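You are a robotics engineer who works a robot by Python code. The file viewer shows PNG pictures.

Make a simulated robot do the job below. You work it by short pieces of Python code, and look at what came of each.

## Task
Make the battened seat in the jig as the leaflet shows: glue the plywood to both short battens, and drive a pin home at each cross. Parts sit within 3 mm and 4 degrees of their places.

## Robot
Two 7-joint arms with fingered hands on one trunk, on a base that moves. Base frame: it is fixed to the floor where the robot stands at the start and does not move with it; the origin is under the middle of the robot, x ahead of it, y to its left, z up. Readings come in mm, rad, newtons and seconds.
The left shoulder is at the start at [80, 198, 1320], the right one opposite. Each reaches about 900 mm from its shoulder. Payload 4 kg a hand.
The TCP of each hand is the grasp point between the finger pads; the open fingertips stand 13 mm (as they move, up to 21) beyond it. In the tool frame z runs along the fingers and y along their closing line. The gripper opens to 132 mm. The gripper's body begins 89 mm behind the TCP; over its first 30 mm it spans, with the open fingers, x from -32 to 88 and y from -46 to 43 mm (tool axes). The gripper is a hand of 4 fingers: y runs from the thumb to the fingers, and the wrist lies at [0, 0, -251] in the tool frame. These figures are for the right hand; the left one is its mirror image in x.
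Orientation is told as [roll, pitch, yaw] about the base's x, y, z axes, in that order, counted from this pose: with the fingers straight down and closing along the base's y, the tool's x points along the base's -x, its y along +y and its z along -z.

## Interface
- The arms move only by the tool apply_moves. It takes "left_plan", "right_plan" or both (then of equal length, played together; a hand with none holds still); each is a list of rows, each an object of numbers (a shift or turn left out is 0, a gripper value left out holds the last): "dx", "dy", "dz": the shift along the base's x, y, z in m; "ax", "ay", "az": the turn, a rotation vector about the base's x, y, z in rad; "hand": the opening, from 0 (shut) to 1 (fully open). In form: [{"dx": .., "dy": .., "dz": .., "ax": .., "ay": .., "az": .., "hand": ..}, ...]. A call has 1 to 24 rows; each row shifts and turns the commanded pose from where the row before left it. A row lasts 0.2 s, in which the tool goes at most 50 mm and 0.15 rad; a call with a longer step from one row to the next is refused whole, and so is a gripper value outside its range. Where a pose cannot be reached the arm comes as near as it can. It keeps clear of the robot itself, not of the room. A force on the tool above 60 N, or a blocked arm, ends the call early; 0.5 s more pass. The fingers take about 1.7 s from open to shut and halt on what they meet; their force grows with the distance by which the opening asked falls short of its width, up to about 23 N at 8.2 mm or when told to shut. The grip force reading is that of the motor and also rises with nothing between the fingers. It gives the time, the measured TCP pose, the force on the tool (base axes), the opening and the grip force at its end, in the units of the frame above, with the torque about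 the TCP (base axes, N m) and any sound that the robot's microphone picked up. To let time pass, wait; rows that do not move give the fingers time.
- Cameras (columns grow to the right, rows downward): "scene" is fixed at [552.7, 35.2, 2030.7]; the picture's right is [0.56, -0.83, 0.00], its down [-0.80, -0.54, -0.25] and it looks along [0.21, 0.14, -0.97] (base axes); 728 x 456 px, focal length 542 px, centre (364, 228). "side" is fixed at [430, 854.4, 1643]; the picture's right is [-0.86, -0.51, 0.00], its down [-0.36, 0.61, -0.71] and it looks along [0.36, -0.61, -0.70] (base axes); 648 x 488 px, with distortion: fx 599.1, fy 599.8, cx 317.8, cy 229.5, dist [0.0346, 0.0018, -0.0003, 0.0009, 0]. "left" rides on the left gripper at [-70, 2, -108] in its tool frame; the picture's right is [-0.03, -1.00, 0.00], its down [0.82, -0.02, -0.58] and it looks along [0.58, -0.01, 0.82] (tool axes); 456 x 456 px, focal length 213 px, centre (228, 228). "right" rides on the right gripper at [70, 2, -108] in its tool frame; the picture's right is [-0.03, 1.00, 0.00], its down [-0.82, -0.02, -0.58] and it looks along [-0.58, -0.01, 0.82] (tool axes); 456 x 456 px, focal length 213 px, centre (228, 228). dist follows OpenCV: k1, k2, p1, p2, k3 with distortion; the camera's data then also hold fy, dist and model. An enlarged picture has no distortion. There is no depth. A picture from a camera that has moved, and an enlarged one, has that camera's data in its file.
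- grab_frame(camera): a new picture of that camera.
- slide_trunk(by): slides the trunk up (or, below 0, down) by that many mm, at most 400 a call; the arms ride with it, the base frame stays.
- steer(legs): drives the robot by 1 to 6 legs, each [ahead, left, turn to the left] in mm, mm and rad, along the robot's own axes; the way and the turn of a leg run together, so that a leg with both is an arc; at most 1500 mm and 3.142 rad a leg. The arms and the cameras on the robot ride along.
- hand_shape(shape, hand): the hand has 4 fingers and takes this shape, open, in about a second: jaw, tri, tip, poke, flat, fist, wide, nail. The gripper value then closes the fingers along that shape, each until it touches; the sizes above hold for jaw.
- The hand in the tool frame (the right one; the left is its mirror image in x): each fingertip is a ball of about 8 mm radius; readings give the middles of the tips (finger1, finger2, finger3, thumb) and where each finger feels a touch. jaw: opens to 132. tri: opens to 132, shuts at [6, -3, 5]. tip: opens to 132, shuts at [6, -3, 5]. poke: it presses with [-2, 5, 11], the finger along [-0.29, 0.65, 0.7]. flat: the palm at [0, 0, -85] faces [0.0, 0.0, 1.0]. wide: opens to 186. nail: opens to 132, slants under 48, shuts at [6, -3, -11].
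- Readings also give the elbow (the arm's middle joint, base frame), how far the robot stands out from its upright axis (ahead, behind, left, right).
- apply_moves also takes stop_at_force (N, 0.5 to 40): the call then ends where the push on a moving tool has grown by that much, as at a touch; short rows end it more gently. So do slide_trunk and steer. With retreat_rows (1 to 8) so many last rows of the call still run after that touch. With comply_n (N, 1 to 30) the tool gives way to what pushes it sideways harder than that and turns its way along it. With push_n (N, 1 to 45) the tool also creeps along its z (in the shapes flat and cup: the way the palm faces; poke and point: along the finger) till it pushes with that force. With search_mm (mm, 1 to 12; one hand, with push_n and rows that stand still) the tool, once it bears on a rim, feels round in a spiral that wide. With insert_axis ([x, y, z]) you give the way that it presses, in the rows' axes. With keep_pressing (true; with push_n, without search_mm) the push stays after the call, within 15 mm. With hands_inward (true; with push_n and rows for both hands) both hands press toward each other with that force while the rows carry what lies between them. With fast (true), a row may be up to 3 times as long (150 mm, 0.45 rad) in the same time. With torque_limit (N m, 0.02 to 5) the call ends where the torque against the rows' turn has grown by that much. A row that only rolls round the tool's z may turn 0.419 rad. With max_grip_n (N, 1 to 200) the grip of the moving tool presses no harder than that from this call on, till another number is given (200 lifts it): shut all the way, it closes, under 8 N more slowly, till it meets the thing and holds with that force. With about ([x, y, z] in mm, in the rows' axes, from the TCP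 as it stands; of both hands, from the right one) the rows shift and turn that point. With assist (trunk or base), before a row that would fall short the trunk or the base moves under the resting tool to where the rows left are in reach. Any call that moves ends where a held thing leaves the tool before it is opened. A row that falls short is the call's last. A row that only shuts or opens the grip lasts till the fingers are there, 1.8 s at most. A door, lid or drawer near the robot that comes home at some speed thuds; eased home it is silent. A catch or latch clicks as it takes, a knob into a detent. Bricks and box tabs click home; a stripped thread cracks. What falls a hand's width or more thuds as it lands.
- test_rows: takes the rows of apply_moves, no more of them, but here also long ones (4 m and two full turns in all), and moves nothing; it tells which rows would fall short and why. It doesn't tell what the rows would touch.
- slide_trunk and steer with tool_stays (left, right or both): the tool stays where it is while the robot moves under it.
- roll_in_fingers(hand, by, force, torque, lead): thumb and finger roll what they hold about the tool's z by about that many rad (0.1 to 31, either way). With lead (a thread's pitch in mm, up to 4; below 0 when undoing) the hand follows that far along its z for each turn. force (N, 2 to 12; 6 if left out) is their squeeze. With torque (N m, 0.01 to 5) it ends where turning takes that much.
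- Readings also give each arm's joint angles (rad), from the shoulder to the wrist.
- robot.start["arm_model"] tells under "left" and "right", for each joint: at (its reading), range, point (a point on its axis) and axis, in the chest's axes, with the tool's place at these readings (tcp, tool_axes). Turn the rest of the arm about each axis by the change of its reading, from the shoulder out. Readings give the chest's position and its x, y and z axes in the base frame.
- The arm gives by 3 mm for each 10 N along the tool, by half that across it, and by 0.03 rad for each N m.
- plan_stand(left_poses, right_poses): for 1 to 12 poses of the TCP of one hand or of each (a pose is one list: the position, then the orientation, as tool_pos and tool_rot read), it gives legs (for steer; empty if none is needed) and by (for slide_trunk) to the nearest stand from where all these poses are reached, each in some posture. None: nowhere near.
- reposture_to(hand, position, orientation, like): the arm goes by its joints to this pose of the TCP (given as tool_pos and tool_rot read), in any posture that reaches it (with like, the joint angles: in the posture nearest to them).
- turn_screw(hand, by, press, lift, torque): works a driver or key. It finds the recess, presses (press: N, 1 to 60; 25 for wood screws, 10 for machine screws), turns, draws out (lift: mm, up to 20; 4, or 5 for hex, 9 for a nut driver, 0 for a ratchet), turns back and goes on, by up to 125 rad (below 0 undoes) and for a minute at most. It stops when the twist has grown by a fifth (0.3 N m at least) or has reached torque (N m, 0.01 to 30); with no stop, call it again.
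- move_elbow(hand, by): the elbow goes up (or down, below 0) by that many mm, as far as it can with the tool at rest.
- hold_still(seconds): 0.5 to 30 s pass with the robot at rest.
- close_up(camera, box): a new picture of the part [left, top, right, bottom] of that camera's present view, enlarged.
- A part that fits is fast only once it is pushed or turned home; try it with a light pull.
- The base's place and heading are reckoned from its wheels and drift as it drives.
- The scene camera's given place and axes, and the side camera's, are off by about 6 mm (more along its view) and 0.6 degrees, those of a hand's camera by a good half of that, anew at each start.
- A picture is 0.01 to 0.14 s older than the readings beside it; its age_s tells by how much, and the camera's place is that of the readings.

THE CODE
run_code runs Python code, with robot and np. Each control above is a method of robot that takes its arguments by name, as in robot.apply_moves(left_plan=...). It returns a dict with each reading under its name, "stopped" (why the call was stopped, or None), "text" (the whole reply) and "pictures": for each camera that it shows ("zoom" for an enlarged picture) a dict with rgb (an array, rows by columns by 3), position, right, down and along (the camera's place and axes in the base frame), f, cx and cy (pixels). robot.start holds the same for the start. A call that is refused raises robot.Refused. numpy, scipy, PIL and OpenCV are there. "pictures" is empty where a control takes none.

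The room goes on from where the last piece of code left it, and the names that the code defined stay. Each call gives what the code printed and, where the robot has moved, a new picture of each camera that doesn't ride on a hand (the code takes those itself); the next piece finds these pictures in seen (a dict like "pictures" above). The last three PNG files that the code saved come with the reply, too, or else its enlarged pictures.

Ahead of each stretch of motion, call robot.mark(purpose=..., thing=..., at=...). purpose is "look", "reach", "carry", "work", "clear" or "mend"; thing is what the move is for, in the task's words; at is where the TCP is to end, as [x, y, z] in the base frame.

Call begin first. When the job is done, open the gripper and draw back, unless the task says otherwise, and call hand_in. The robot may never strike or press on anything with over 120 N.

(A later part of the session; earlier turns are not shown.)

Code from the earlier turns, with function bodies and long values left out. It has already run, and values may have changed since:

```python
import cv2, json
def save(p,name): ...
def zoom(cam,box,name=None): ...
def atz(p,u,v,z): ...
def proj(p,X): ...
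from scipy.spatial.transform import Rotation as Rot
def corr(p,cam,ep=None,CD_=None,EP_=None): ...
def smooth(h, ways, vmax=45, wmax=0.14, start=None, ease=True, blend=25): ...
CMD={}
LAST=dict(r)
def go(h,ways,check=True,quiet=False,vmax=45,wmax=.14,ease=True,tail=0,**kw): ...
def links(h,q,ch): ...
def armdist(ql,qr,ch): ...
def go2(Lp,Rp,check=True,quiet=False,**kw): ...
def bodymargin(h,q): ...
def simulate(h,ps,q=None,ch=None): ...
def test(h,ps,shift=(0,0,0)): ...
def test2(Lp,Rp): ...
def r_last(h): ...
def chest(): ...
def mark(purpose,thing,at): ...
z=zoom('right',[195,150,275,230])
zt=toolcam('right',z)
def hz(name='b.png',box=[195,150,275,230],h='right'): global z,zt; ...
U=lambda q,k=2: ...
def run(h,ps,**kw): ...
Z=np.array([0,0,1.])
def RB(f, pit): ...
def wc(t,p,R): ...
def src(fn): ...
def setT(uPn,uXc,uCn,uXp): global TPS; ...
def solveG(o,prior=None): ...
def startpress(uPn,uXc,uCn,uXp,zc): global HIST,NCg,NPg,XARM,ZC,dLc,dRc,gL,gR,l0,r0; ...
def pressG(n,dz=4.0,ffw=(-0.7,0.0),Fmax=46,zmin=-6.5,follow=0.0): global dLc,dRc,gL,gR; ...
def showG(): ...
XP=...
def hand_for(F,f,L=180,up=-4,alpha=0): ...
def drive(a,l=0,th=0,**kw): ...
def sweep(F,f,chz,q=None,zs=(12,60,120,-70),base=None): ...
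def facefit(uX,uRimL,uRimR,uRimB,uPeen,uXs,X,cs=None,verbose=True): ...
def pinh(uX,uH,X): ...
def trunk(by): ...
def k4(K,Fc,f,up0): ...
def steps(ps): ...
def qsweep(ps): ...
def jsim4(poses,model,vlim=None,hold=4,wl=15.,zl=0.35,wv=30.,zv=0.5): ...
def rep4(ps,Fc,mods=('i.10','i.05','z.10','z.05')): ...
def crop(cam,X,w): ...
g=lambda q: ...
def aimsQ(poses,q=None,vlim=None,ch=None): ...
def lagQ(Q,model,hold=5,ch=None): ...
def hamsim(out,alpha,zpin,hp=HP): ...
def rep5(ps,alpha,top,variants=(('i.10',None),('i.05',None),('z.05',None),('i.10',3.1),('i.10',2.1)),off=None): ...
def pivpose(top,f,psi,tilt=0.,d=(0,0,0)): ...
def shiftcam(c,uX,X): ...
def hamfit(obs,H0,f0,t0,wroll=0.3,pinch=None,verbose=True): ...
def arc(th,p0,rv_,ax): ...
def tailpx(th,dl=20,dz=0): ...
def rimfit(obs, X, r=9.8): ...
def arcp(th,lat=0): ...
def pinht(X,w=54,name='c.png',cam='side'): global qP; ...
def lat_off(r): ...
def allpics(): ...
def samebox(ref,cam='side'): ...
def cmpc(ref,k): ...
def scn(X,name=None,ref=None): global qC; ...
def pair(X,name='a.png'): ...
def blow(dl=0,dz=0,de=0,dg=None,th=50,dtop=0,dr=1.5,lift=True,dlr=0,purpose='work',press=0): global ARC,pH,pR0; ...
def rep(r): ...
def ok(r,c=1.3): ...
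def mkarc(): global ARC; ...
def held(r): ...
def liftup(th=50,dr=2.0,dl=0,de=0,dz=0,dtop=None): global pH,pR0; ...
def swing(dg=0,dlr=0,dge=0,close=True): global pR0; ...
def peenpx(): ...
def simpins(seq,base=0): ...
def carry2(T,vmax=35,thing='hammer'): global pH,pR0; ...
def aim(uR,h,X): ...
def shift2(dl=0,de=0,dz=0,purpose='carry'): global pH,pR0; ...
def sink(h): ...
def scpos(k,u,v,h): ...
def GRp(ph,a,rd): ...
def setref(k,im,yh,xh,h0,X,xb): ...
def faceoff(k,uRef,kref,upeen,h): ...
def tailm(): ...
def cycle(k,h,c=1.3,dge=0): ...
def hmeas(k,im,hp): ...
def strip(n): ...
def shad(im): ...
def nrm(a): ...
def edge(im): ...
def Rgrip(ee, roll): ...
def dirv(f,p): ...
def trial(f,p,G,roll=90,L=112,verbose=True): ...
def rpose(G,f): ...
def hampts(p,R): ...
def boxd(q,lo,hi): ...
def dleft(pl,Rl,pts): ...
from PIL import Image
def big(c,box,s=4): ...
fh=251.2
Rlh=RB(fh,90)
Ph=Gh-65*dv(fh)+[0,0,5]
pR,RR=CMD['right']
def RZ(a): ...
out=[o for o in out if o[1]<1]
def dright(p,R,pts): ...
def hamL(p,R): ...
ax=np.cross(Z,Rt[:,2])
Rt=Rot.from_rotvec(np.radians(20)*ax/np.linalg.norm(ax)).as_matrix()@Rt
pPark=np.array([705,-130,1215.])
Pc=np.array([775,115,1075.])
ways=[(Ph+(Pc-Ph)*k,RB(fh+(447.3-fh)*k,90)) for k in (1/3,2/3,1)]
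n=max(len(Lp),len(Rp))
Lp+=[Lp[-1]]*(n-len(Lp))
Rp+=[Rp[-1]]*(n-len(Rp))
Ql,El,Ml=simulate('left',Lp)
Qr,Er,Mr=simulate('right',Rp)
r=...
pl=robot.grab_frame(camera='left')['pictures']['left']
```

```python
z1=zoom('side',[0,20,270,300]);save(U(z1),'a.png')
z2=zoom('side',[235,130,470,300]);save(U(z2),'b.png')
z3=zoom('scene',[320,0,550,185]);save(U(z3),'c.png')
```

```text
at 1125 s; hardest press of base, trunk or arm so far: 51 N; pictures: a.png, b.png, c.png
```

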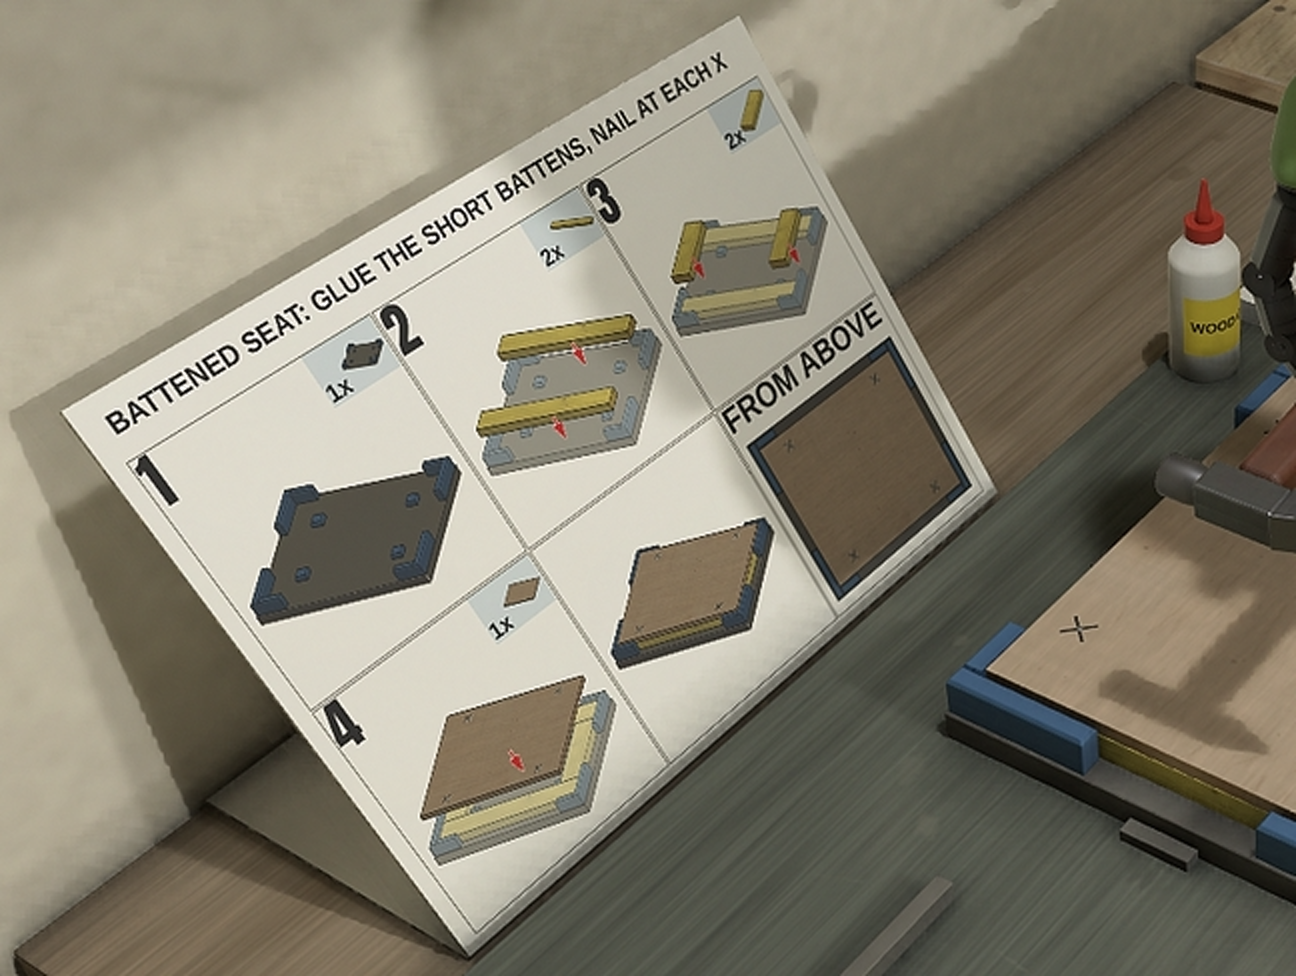

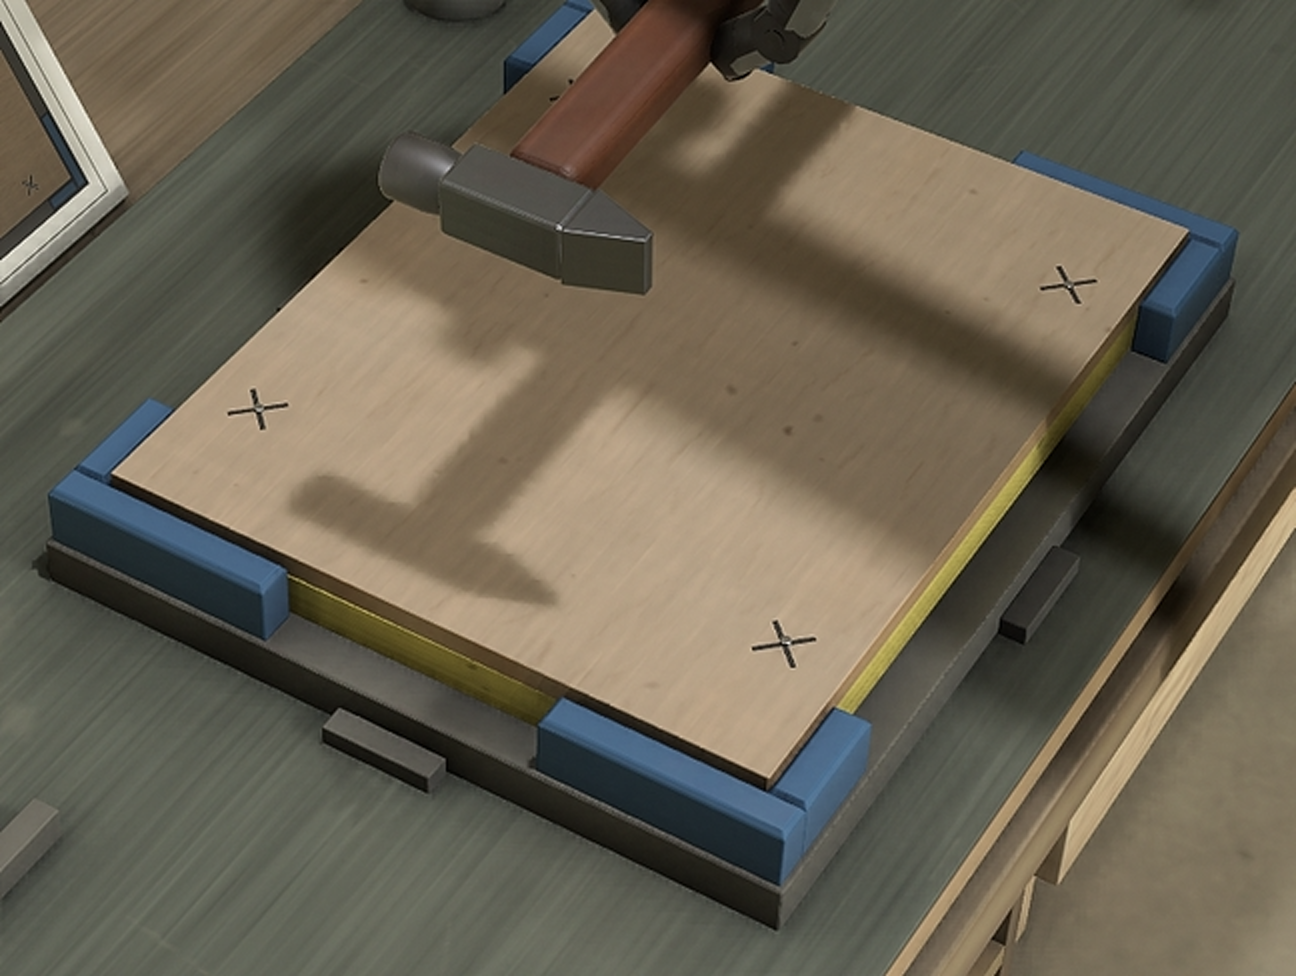

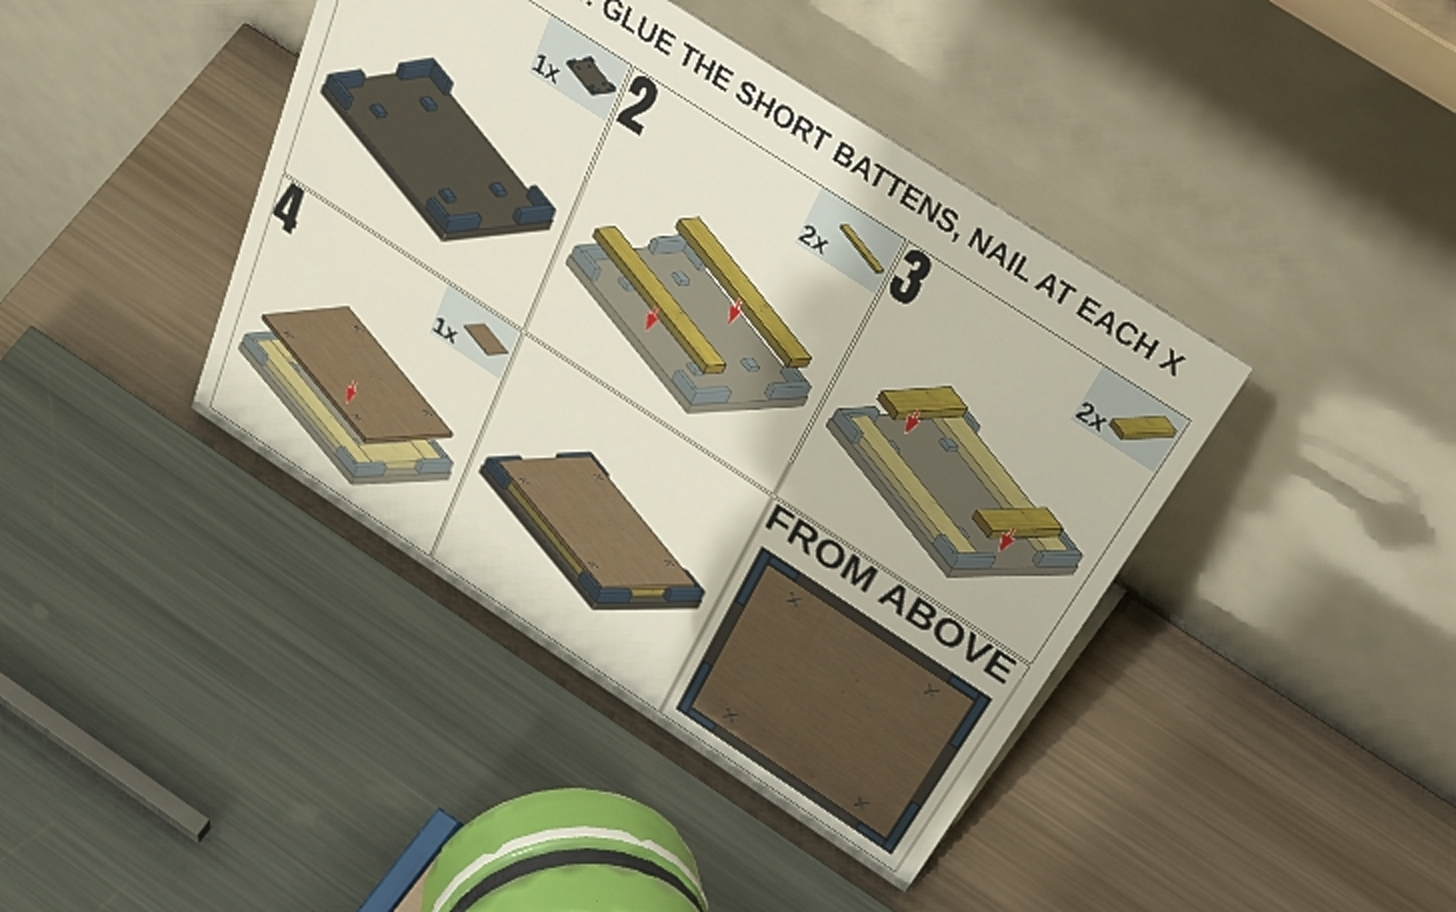

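```python
print(chest(),LAST['robot x, y, heading'],LAST.get('stands out'));print([l for l in r['text'].split('\n') if 'stands' in l])
Rf=RB(87.3,90);Pf=np.array([970.5,114,885.])
for dx in (160,175,185):
  for dz in (-60,-80,-100,-120):
    ch=np.array(chest(),float)+[dx,0,dz,0]
    ps=smooth('left',[(Pf+[0,0,50],Rf),(Pf,Rf)],start=(CMD['left'][0]+[dx,0,dz],CMD['left'][1]))
    Q,E,M=simulate('left',ps,ch=ch);print(dx,dz,'err %.1f m %.0f'%(E.max(),M.min()),Q[-1].round(2))
```

```text
(np.float64(142.2952706868309), np.float64(21.228128578189413), np.float64(1425.9000000000003), np.float64(0.4911958619089298)) [140.1, 27.0, 0.007] [696.0, 275.0, 277.0, 449.0]
['stands out: [696.0, 275.0, 277.0, 449.0]']
Traceback (most recent call last):
  File "code597", line 7, in <module>
    Q,E,M=simulate('left',ps,ch=ch);print(dx,dz,'err %.1f m %.0f'%(E.max(),M.min()),Q[-1].round(2))
          ~~~~~~~~^^^^^^^^^^^^^^^^^
  File "code80", line 6, in simulate
    ch=ch or chest();q=np.array(ST[h+'_joint angles'] if q is None else q,float);Q=[];E=[]
       ^^^^^^^^^^^^^
ValueError: The truth value of an array with more than one element is ambiguous. Use a.any() or a.all()
at 1125 s; hardest press of base, trunk or arm so far: 51 N; pictures: none, as the robot has not moved
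```

```python
for dx in (160,175,185):
  for dz in (-60,-80,-100,-120):
    ch=tuple(np.array(chest(),float)+[dx,0,dz,0])
    ps=smooth('left',[(Pf+[0,0,50],Rf),(Pf,Rf)],start=(CMD['left'][0]+[dx,0,dz],CMD['left'][1]))
    Q,E,M=simulate('left',ps,ch=ch);print(dx,dz,'err %.1f m %.0f'%(E.max(),M.min()),Q[-1].round(2))
```

```text
160 -60 err 0.0 m 211 [-0.18  1.09  0.02  0.22  0.47 -1.58  0.6 ]
160 -80 err 0.0 m 214 [-0.18  0.97  0.24  0.17  0.5  -1.66  0.63]
160 -100 err 0.0 m 215 [-0.18  0.91  0.37  0.15  0.53 -1.73  0.66]
160 -120 err 0.0 m 216 [-0.18  0.88  0.47  0.13  0.56 -1.79  0.69]
175 -60 err 0.0 m 210 [-0.19  0.84  0.38  0.16  0.5  -1.65  0.63]
175 -80 err 0.0 m 210 [-0.19  0.79  0.49  0.14  0.53 -1.72  0.66]
175 -100 err 0.0 m 211 [-0.19  0.76  0.58  0.13  0.55 -1.78  0.68]
175 -120 err 0.0 m 216 [-0.19  0.74  0.66  0.11  0.58 -1.83  0.71]
185 -60 err 0.0 m 207 [-0.19  0.73  0.52  0.15  0.51 -1.68  0.64]
185 -80 err 0.0 m 207 [-0.19  0.69  0.62  0.14  0.54 -1.74  0.67]
185 -100 err 0.0 m 208 [-0.19  0.67  0.69  0.12  0.56 -1.8   0.7 ]
185 -120 err 0.0 m 211 [-0.19  0.66  0.77  0.1   0.59 -1.85  0.72]
at 1125 s; hardest press of base, trunk or arm so far: 51 N; pictures: none, as the robot has not moved
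```

```python
mark('carry','hammer',Pf)
r=drive(175)
if r['stopped'] is None: r=trunk(-90)
pl=robot.grab_frame(camera='left')['pictures']['left'];save(U(pl),'a.png');print(CMD['left'][0].round(1))
```

```text
t 1127.7 stopped: None
  left [948.0, 120.8, 1074.8] [  0.   -0.3 -92.1] F [0.6, 0.1, -2.8] T [-0.17, 0.02, 0.01] gap 21.1 grip 22.9 q [-0.195, 0.569, 1.086, 0.021, 0.696, -2.053, 0.84]
  right [879.9, -126.7, 1215.8] [ -65.5   32.  -174.4] F [0.1, 0.1, 0.3] T [-0.02, 0.06, 0.01] gap 52.2 grip 0.0 q [0.412, 0.056, 1.449, 0.264, 2.168, -2.407, 1.977]
  >> hardest press of base, trunk or arm so far: 51 N | stops so far: 2
None [310.5, 30.9, 0.014] [318.2, 28.0, 1424.2] [140.1    27.      0.007]
left [ 948.7  118.8 1074.6]
right [ 879.5 -126.8 1214.1]
t 1129.4 stopped: None
  left [945.8, 119.7, 986.1] [  0.1  -0.3 -92.1] F [0.2, -0.2, -2.9] T [-0.19, 0.02, 0.0] gap 21.1 grip 23.5 q [-0.195, 0.569, 1.077, 0.03, 0.698, -2.054, 0.84]
  right [876.7, -127.8, 1127.6] [ -65.4   32.1 -174.5] F [-0.3, -0.2, 0.0] T [0.0, 0.01, 0.02] gap 52.2 grip 0.1 q [0.414, 0.058, 1.44, 0.269, 2.166, -2.405, 1.976]
  >> hardest press of base, trunk or arm so far: 51 N | stops so far: 2
-85.60000000000014 {'left': array([ -2.2,  -1.1, -88.7]), 'right': array([ -3.2,  -1.1, -88.2])}
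[948.7 118.8 989. ]
at 1129 s; hardest press of base, trunk or arm so far: 51 N; pictures: scene, side, a.png
```

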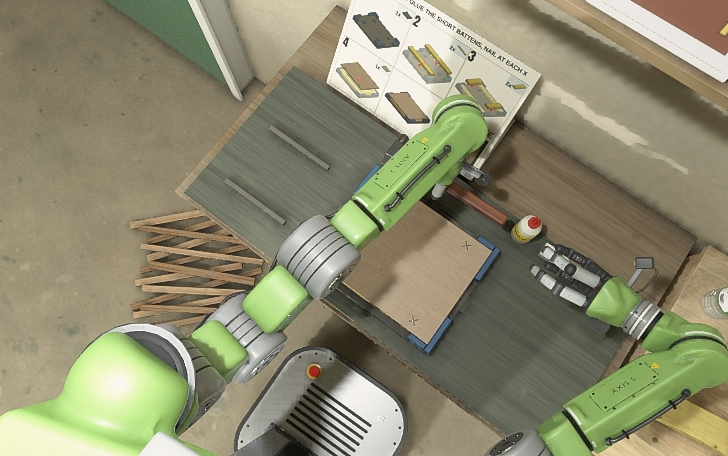

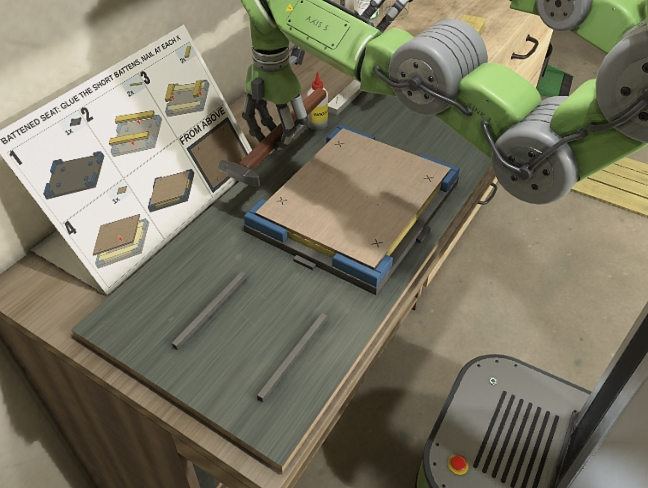

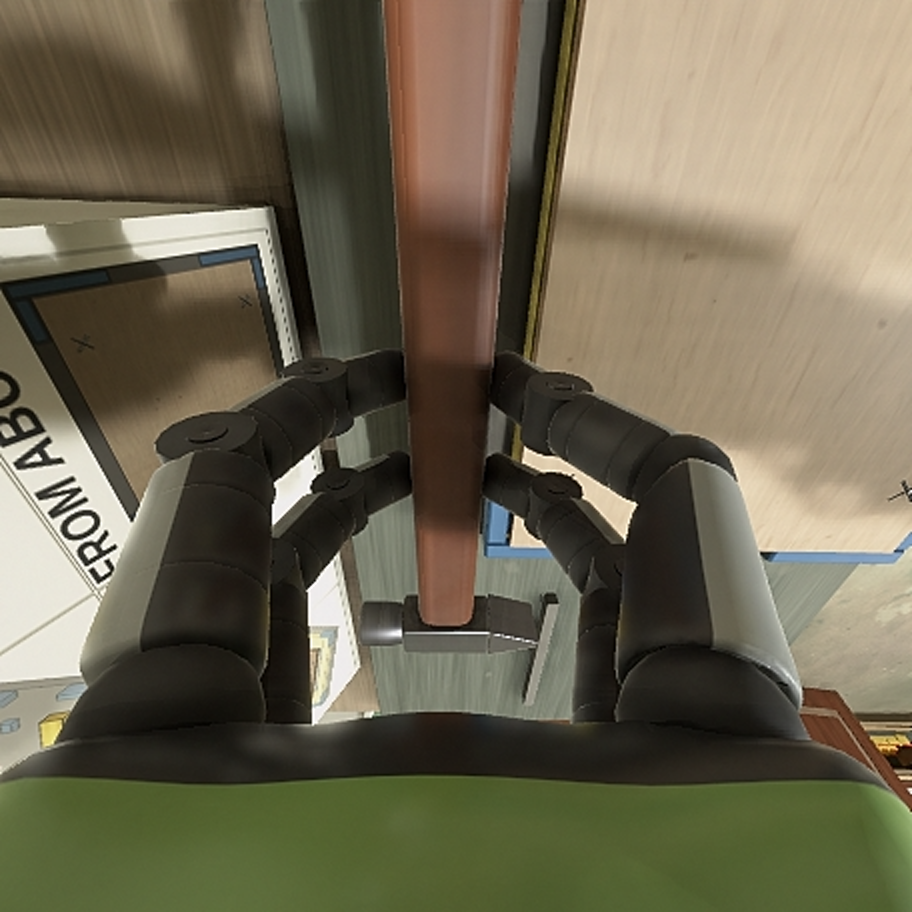

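```python
CMD['left']=(CMD['left'][0]+[-2.2,-1.1,-3.1],CMD['left'][1]);CMD['right']=(CMD['right'][0]+[-3.2,-1.1,-2.6],CMD['right'][1])
hz('a.png',[140,190,300,350],'left');zA,tA=z,zt
cA=wc(tA,*CMD['left'])
hz('b.png',[0,0,456,456],'left');cB=wc(zt,*CMD['left'])
print(CMD['left'][0].round(1),(r_last('left')[0]-CMD['left'][0]).round(1))
print('jig corner',atz(cB,485/2,555/2,912).round(1),'NL',atz(cB,905/2,491/2,913.5).round(1))
for u,v in [(275,207),(300,350),(340,560),(357,670)]: print('leaflet',atz(cB,u/2,v/2,870.5).round(1))
for u,v in [(300,200),(345,560),(378,700)]: print('mat edge',atz(cB,u/2,v/2,870.5).round(1))
zh=CMD['left'][0][2]-5
for u,v in [(360,625),(537,640),(445,640)]: print('head',atz(cB,u/2,v/2,zh+5).round(1))
z2=zoom('scene',[440,150,560,270]);save(U(z2),'c.png')
```

```text
[946.5 117.7 985.9] [-3.5 -1.1  0.2]
jig corner [927.1 256.8 912. ] NL [690.9 205.7 913.5]
leaflet [1026.9   66.7  870.5]
leaflet [1030.6  135.2  870.5]
leaflet [1037.4  307.7  870.5]
leaflet [1047.9  473.   870.5]
mat edge [1014.8   64.   870.5]
mat edge [1033.5  307.8  870.5]
mat edge [1034.   536.3  870.5]
head [988.4 218.1 985.9]
head [908.3 231.5 985.9]
head [950.9 230.6 985.9]
at 1129 s; hardest press of base, trunk or arm so far: 51 N; pictures: a.png, b.png, c.png
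```

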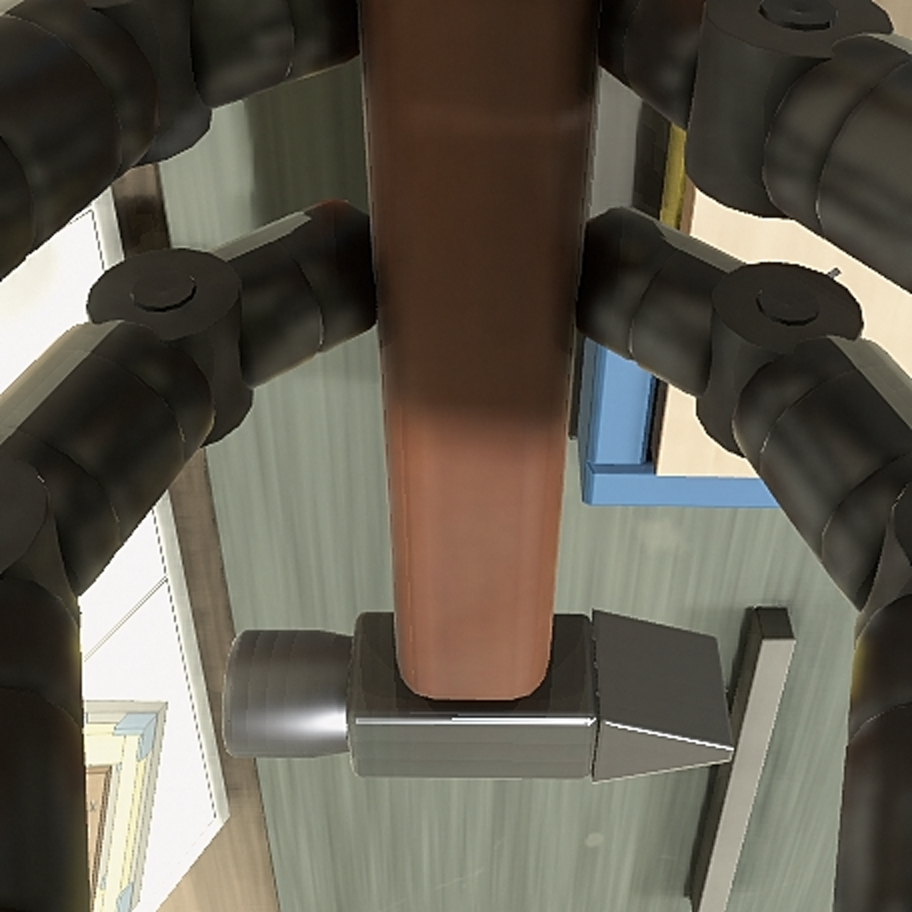

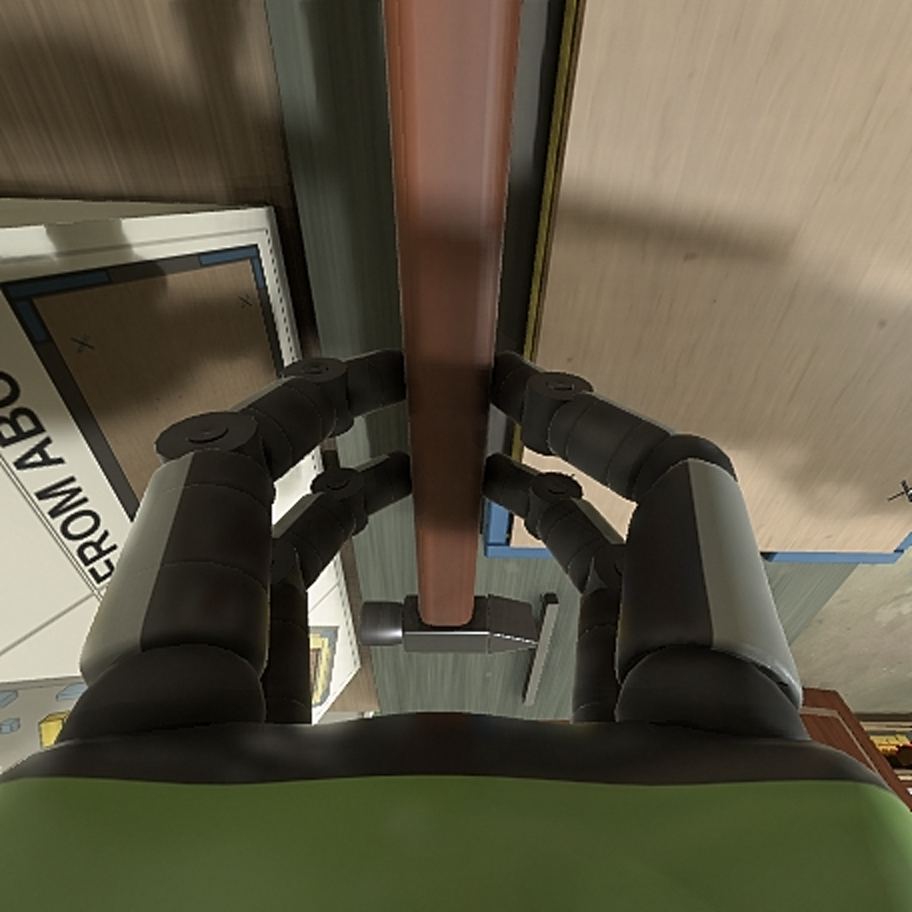

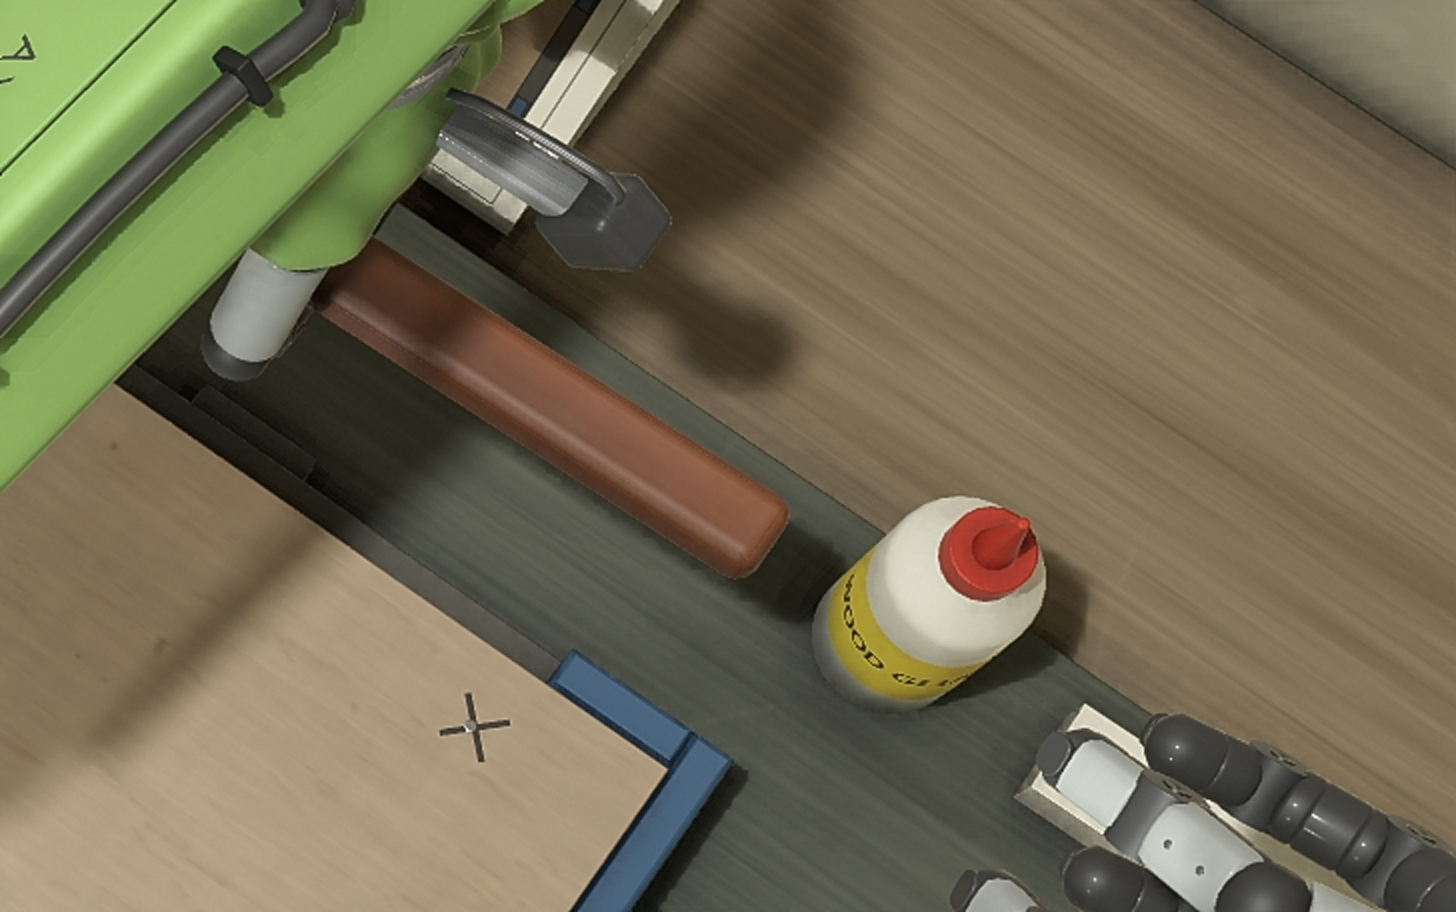

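```python
Pf=np.array([973.5,111,884.]);Rf=RB(87.3,90)
mark('carry','hammer',Pf)
r=go('left',[(Pf+[0,0,58],Rf,None,28),(Pf+[0,0,14],Rf,None,22)],quiet=True)
print(r['stopped'],r['left_contact_force'],r['left_tool_pos'])
if r['stopped'] is None and abs(r['left_contact_force'][2]+2.4)<2.5:
    r=run('left',[(Pf+[0,0,k],Rf,None) for k in (10,6.5,4,2,0.5,-1,-1)],stop_at_force=2.5)
pl=robot.grab_frame(camera='left')['pictures']['left'];save(U(pl),'a.png');print(CMD['left'][0].round(1))
save(U(zoom('side',[200,110,340,230])),'b.png')
```

```text
None [0.2, -0.1, -2.4] [973.4, 112.1, 897.0]
t 1132.7 stopped: stopped in row 7 (left hand): the force on the tool changed by as much as was asked; the commanded pose now lies on the row's line, as far along as the tool got
  left [971.9, 113.4, 886.6] [ -0.1   0.3 -92.5] F [-0.4, -0.2, -0.8] T [0.04, -0.03, 0.0] gap 21.2 grip 23.0 q [-0.202, 0.791, 0.524, 0.166, 0.55, -1.784, 0.703]
  >> left joints allow a turn about the tool's z of: [3.84, -2.269] | hardest press of base, trunk or arm so far: 51 N | stops so far: 2 | stopped in row 7 (left hand): the force on the tool changed by as much as was asked; the commanded pose now lies on the row's line, as far along as the tool got
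 tips [[-18.1, 17.4, 4.5], [17.9, 16.6, 4.1], [18.0, -16.3, 6.0], [-18.0, -16.2, 4.0]] touch [[-17.4, 11.8, 4.1], [17.9, 12.1, 5.2], [17.4, -11.8, 4.8], [-17.8, -11.7, 3.6]] meanF None
[970.2 111.  885.8]
at 1133 s; hardest press of base, trunk or arm so far: 51 N; pictures: scene, side, a.png, b.png
```

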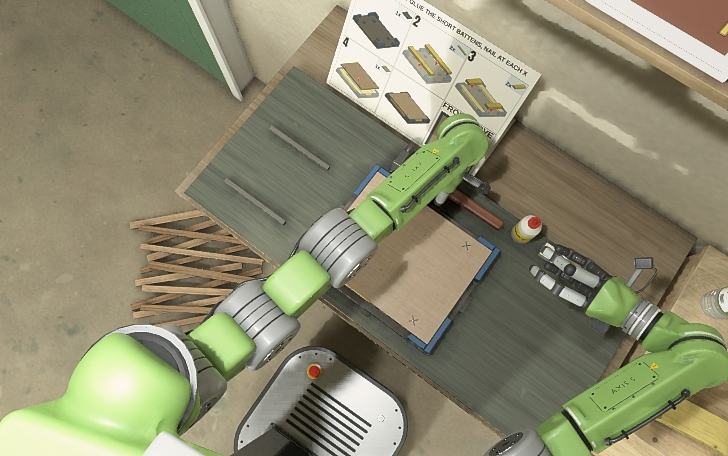

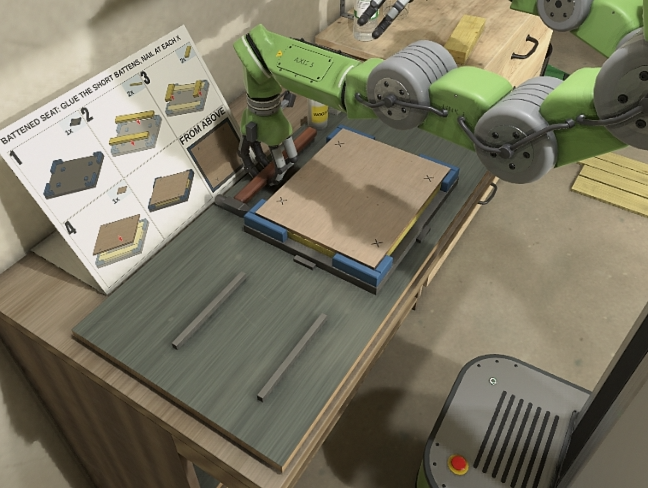

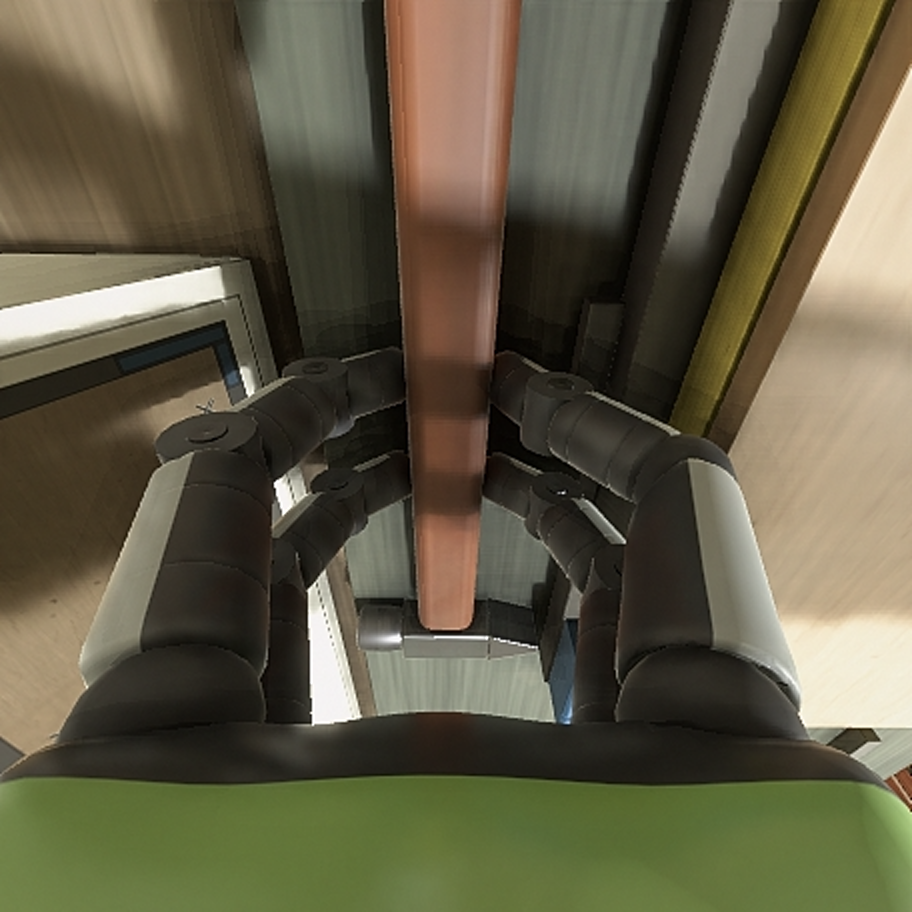

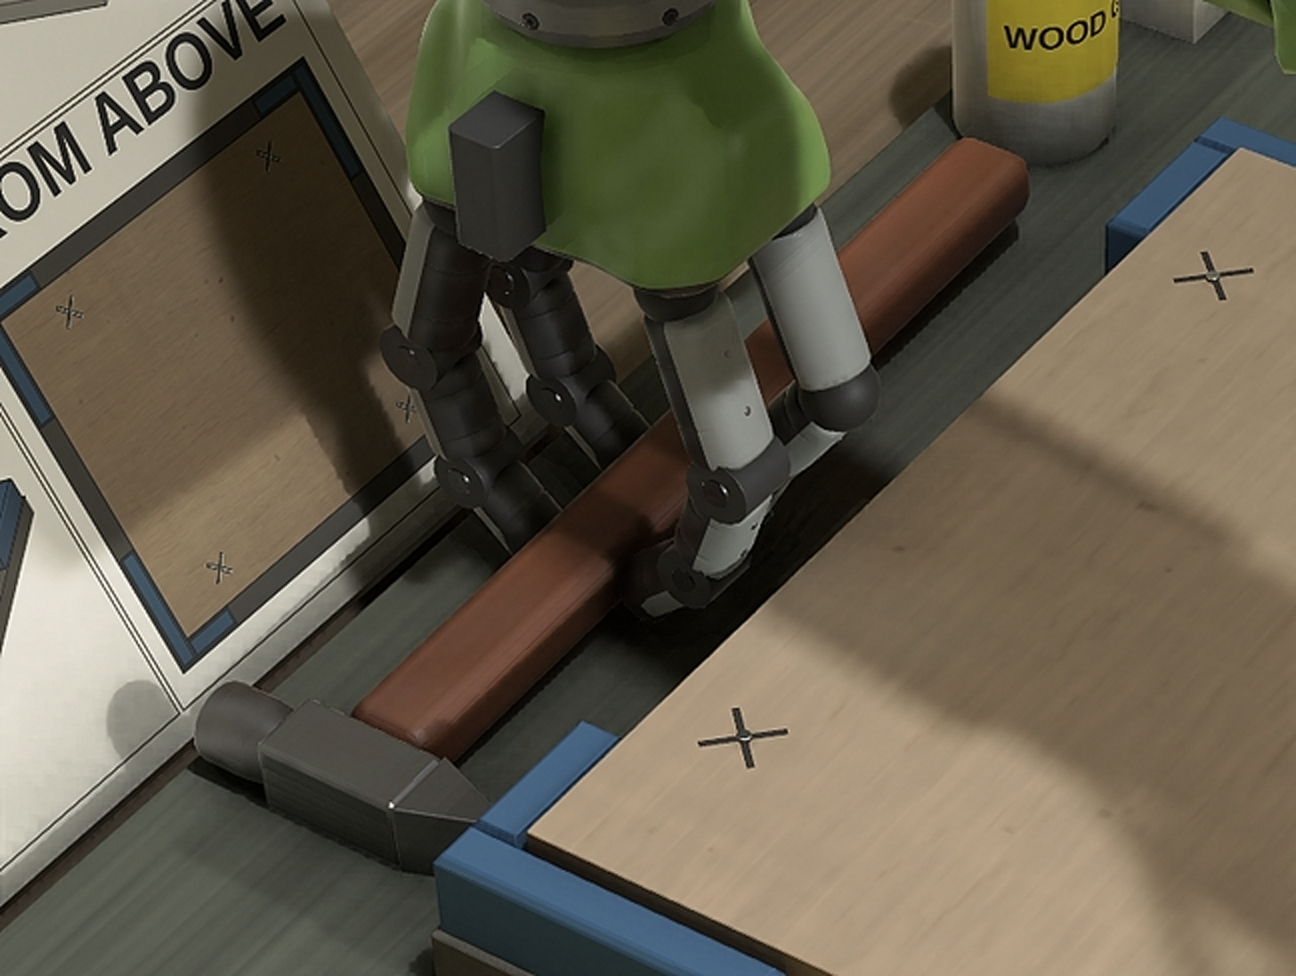

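```python
p0,R0=CMD['left'];pEnd=np.array([840,330,1090.]);REnd=RB(100,90)
ps=smooth('left',[(p0+[0,0,75],R0,.3,25),(p0+[-25,30,150],R0,.3,40),(pEnd,REnd,.5,42)],start=(p0+[0,0,-1.5],R0))
ps=[(a,b,max(c,.3)) for a,b,c in ps]
Q,E,M=simulate('left',ps);print(len(ps),E.max().round(1),M.min().round(0),Q[-1].round(2))
print(test('left',ps)['text'].split('\n')[0])
mark('clear','hammer',pEnd)
r=run('left',[(p0+[0,0,-1.5],R0,None),(p0+[0,0,-1.5],R0,.3)])
if r['stopped'] is None and r['left_finger_gap']>35 and E.max()<1: r=run('left',ps)
```

```text
12 0.0 134.0 [ 0.22  0.13  1.65  0.27  1.25 -2.81  1.19]
every row is in reach
t 1134.8 stopped: None
  left [973.2, 113.0, 885.3] [  0.2   0.  -92.6] F [-0.7, -1.2, 2.1] T [0.04, 0.05, -0.05] gap 41.5 grip 0.1 q [-0.201, 0.778, 0.531, 0.182, 0.557, -1.791, 0.702]
  >> left joints allow a turn about the tool's z of: [3.84, -2.269] | hardest press of base, trunk or arm so far: 51 N | stops so far: 2
 tips [[-18.3, 27.7, 5.1], [18.2, 27.6, 5.0], [17.4, -29.0, 4.6], [-18.0, -27.3, 4.8]] touch [None, None, [18.2, -27.4, 13.4], None] meanF None
t 1137.9 stopped: None
  left [843.8, 334.2, 1088.1] [  0.   -0.3 -80.2] F [-0.8, -0.5, -0.5] T [0.01, 0.0, -0.01] gap 65.2 grip 0.0 q [0.227, 0.115, 1.689, 0.225, 1.199, -2.747, 1.129]
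  >> left joints allow a turn about the tool's z of: [4.189, -1.745] | hardest press of base, trunk or arm so far: 51 N | stops so far: 2
 tips [[-18.6, 41.0, 5.8], [17.9, 40.5, 5.1], [17.6, -40.8, 4.9], [-17.8, -40.7, 5.3]] touch None meanF None
at 1138 s; hardest press of base, trunk or arm so far: 51 N; pictures: scene, side
```

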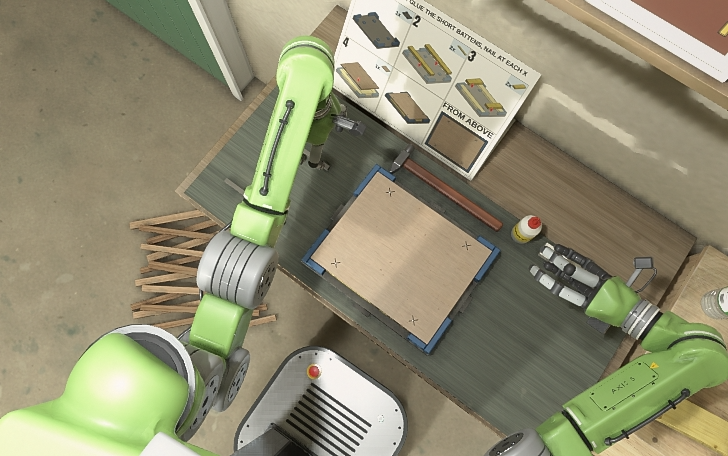

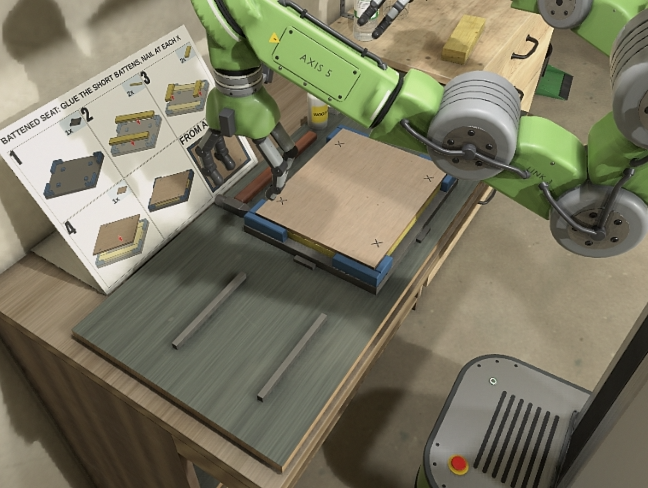

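```python
s0=robot.start['pictures']['scene']['rgb'];s1=robot.grab_frame(camera='scene')['pictures']['scene']['rgb']
bx=(200,90,700,400)
f_=lambda a:np.array(Image.fromarray(a).crop(bx).resize((1000,620),Image.LANCZOS))
save(np.vstack([f_(s0),f_(s1)]),'a.png')
tiles=[]
for cam in('side','scene'):
    row=[]
    for k in XP:
        X=np.array(list(XP[k][:2])+[913.5]) if isinstance(XP,dict) else None
        c=corr(robot.grab_frame(camera=cam)['pictures'][cam],cam);u=proj(c,X)
        q=zoom(cam,[int(u[0]-14),int(u[1]-11),int(u[0]+14),int(u[1]+11)])['rgb']
        row.append(cv2.resize(q,(420,330),interpolation=cv2.INTER_CUBIC))
    tiles.append(np.hstack(row))
save(np.vstack(tiles),'b.png');print(list(XP))
save(U(zoom('scene',[290,140,520,365])),'c.png')
```

```text
['FL', 'FR', 'NL', 'NR']
at 1138 s; hardest press of base, trunk or arm so far: 51 N; pictures: a.png, b.png, c.png
```

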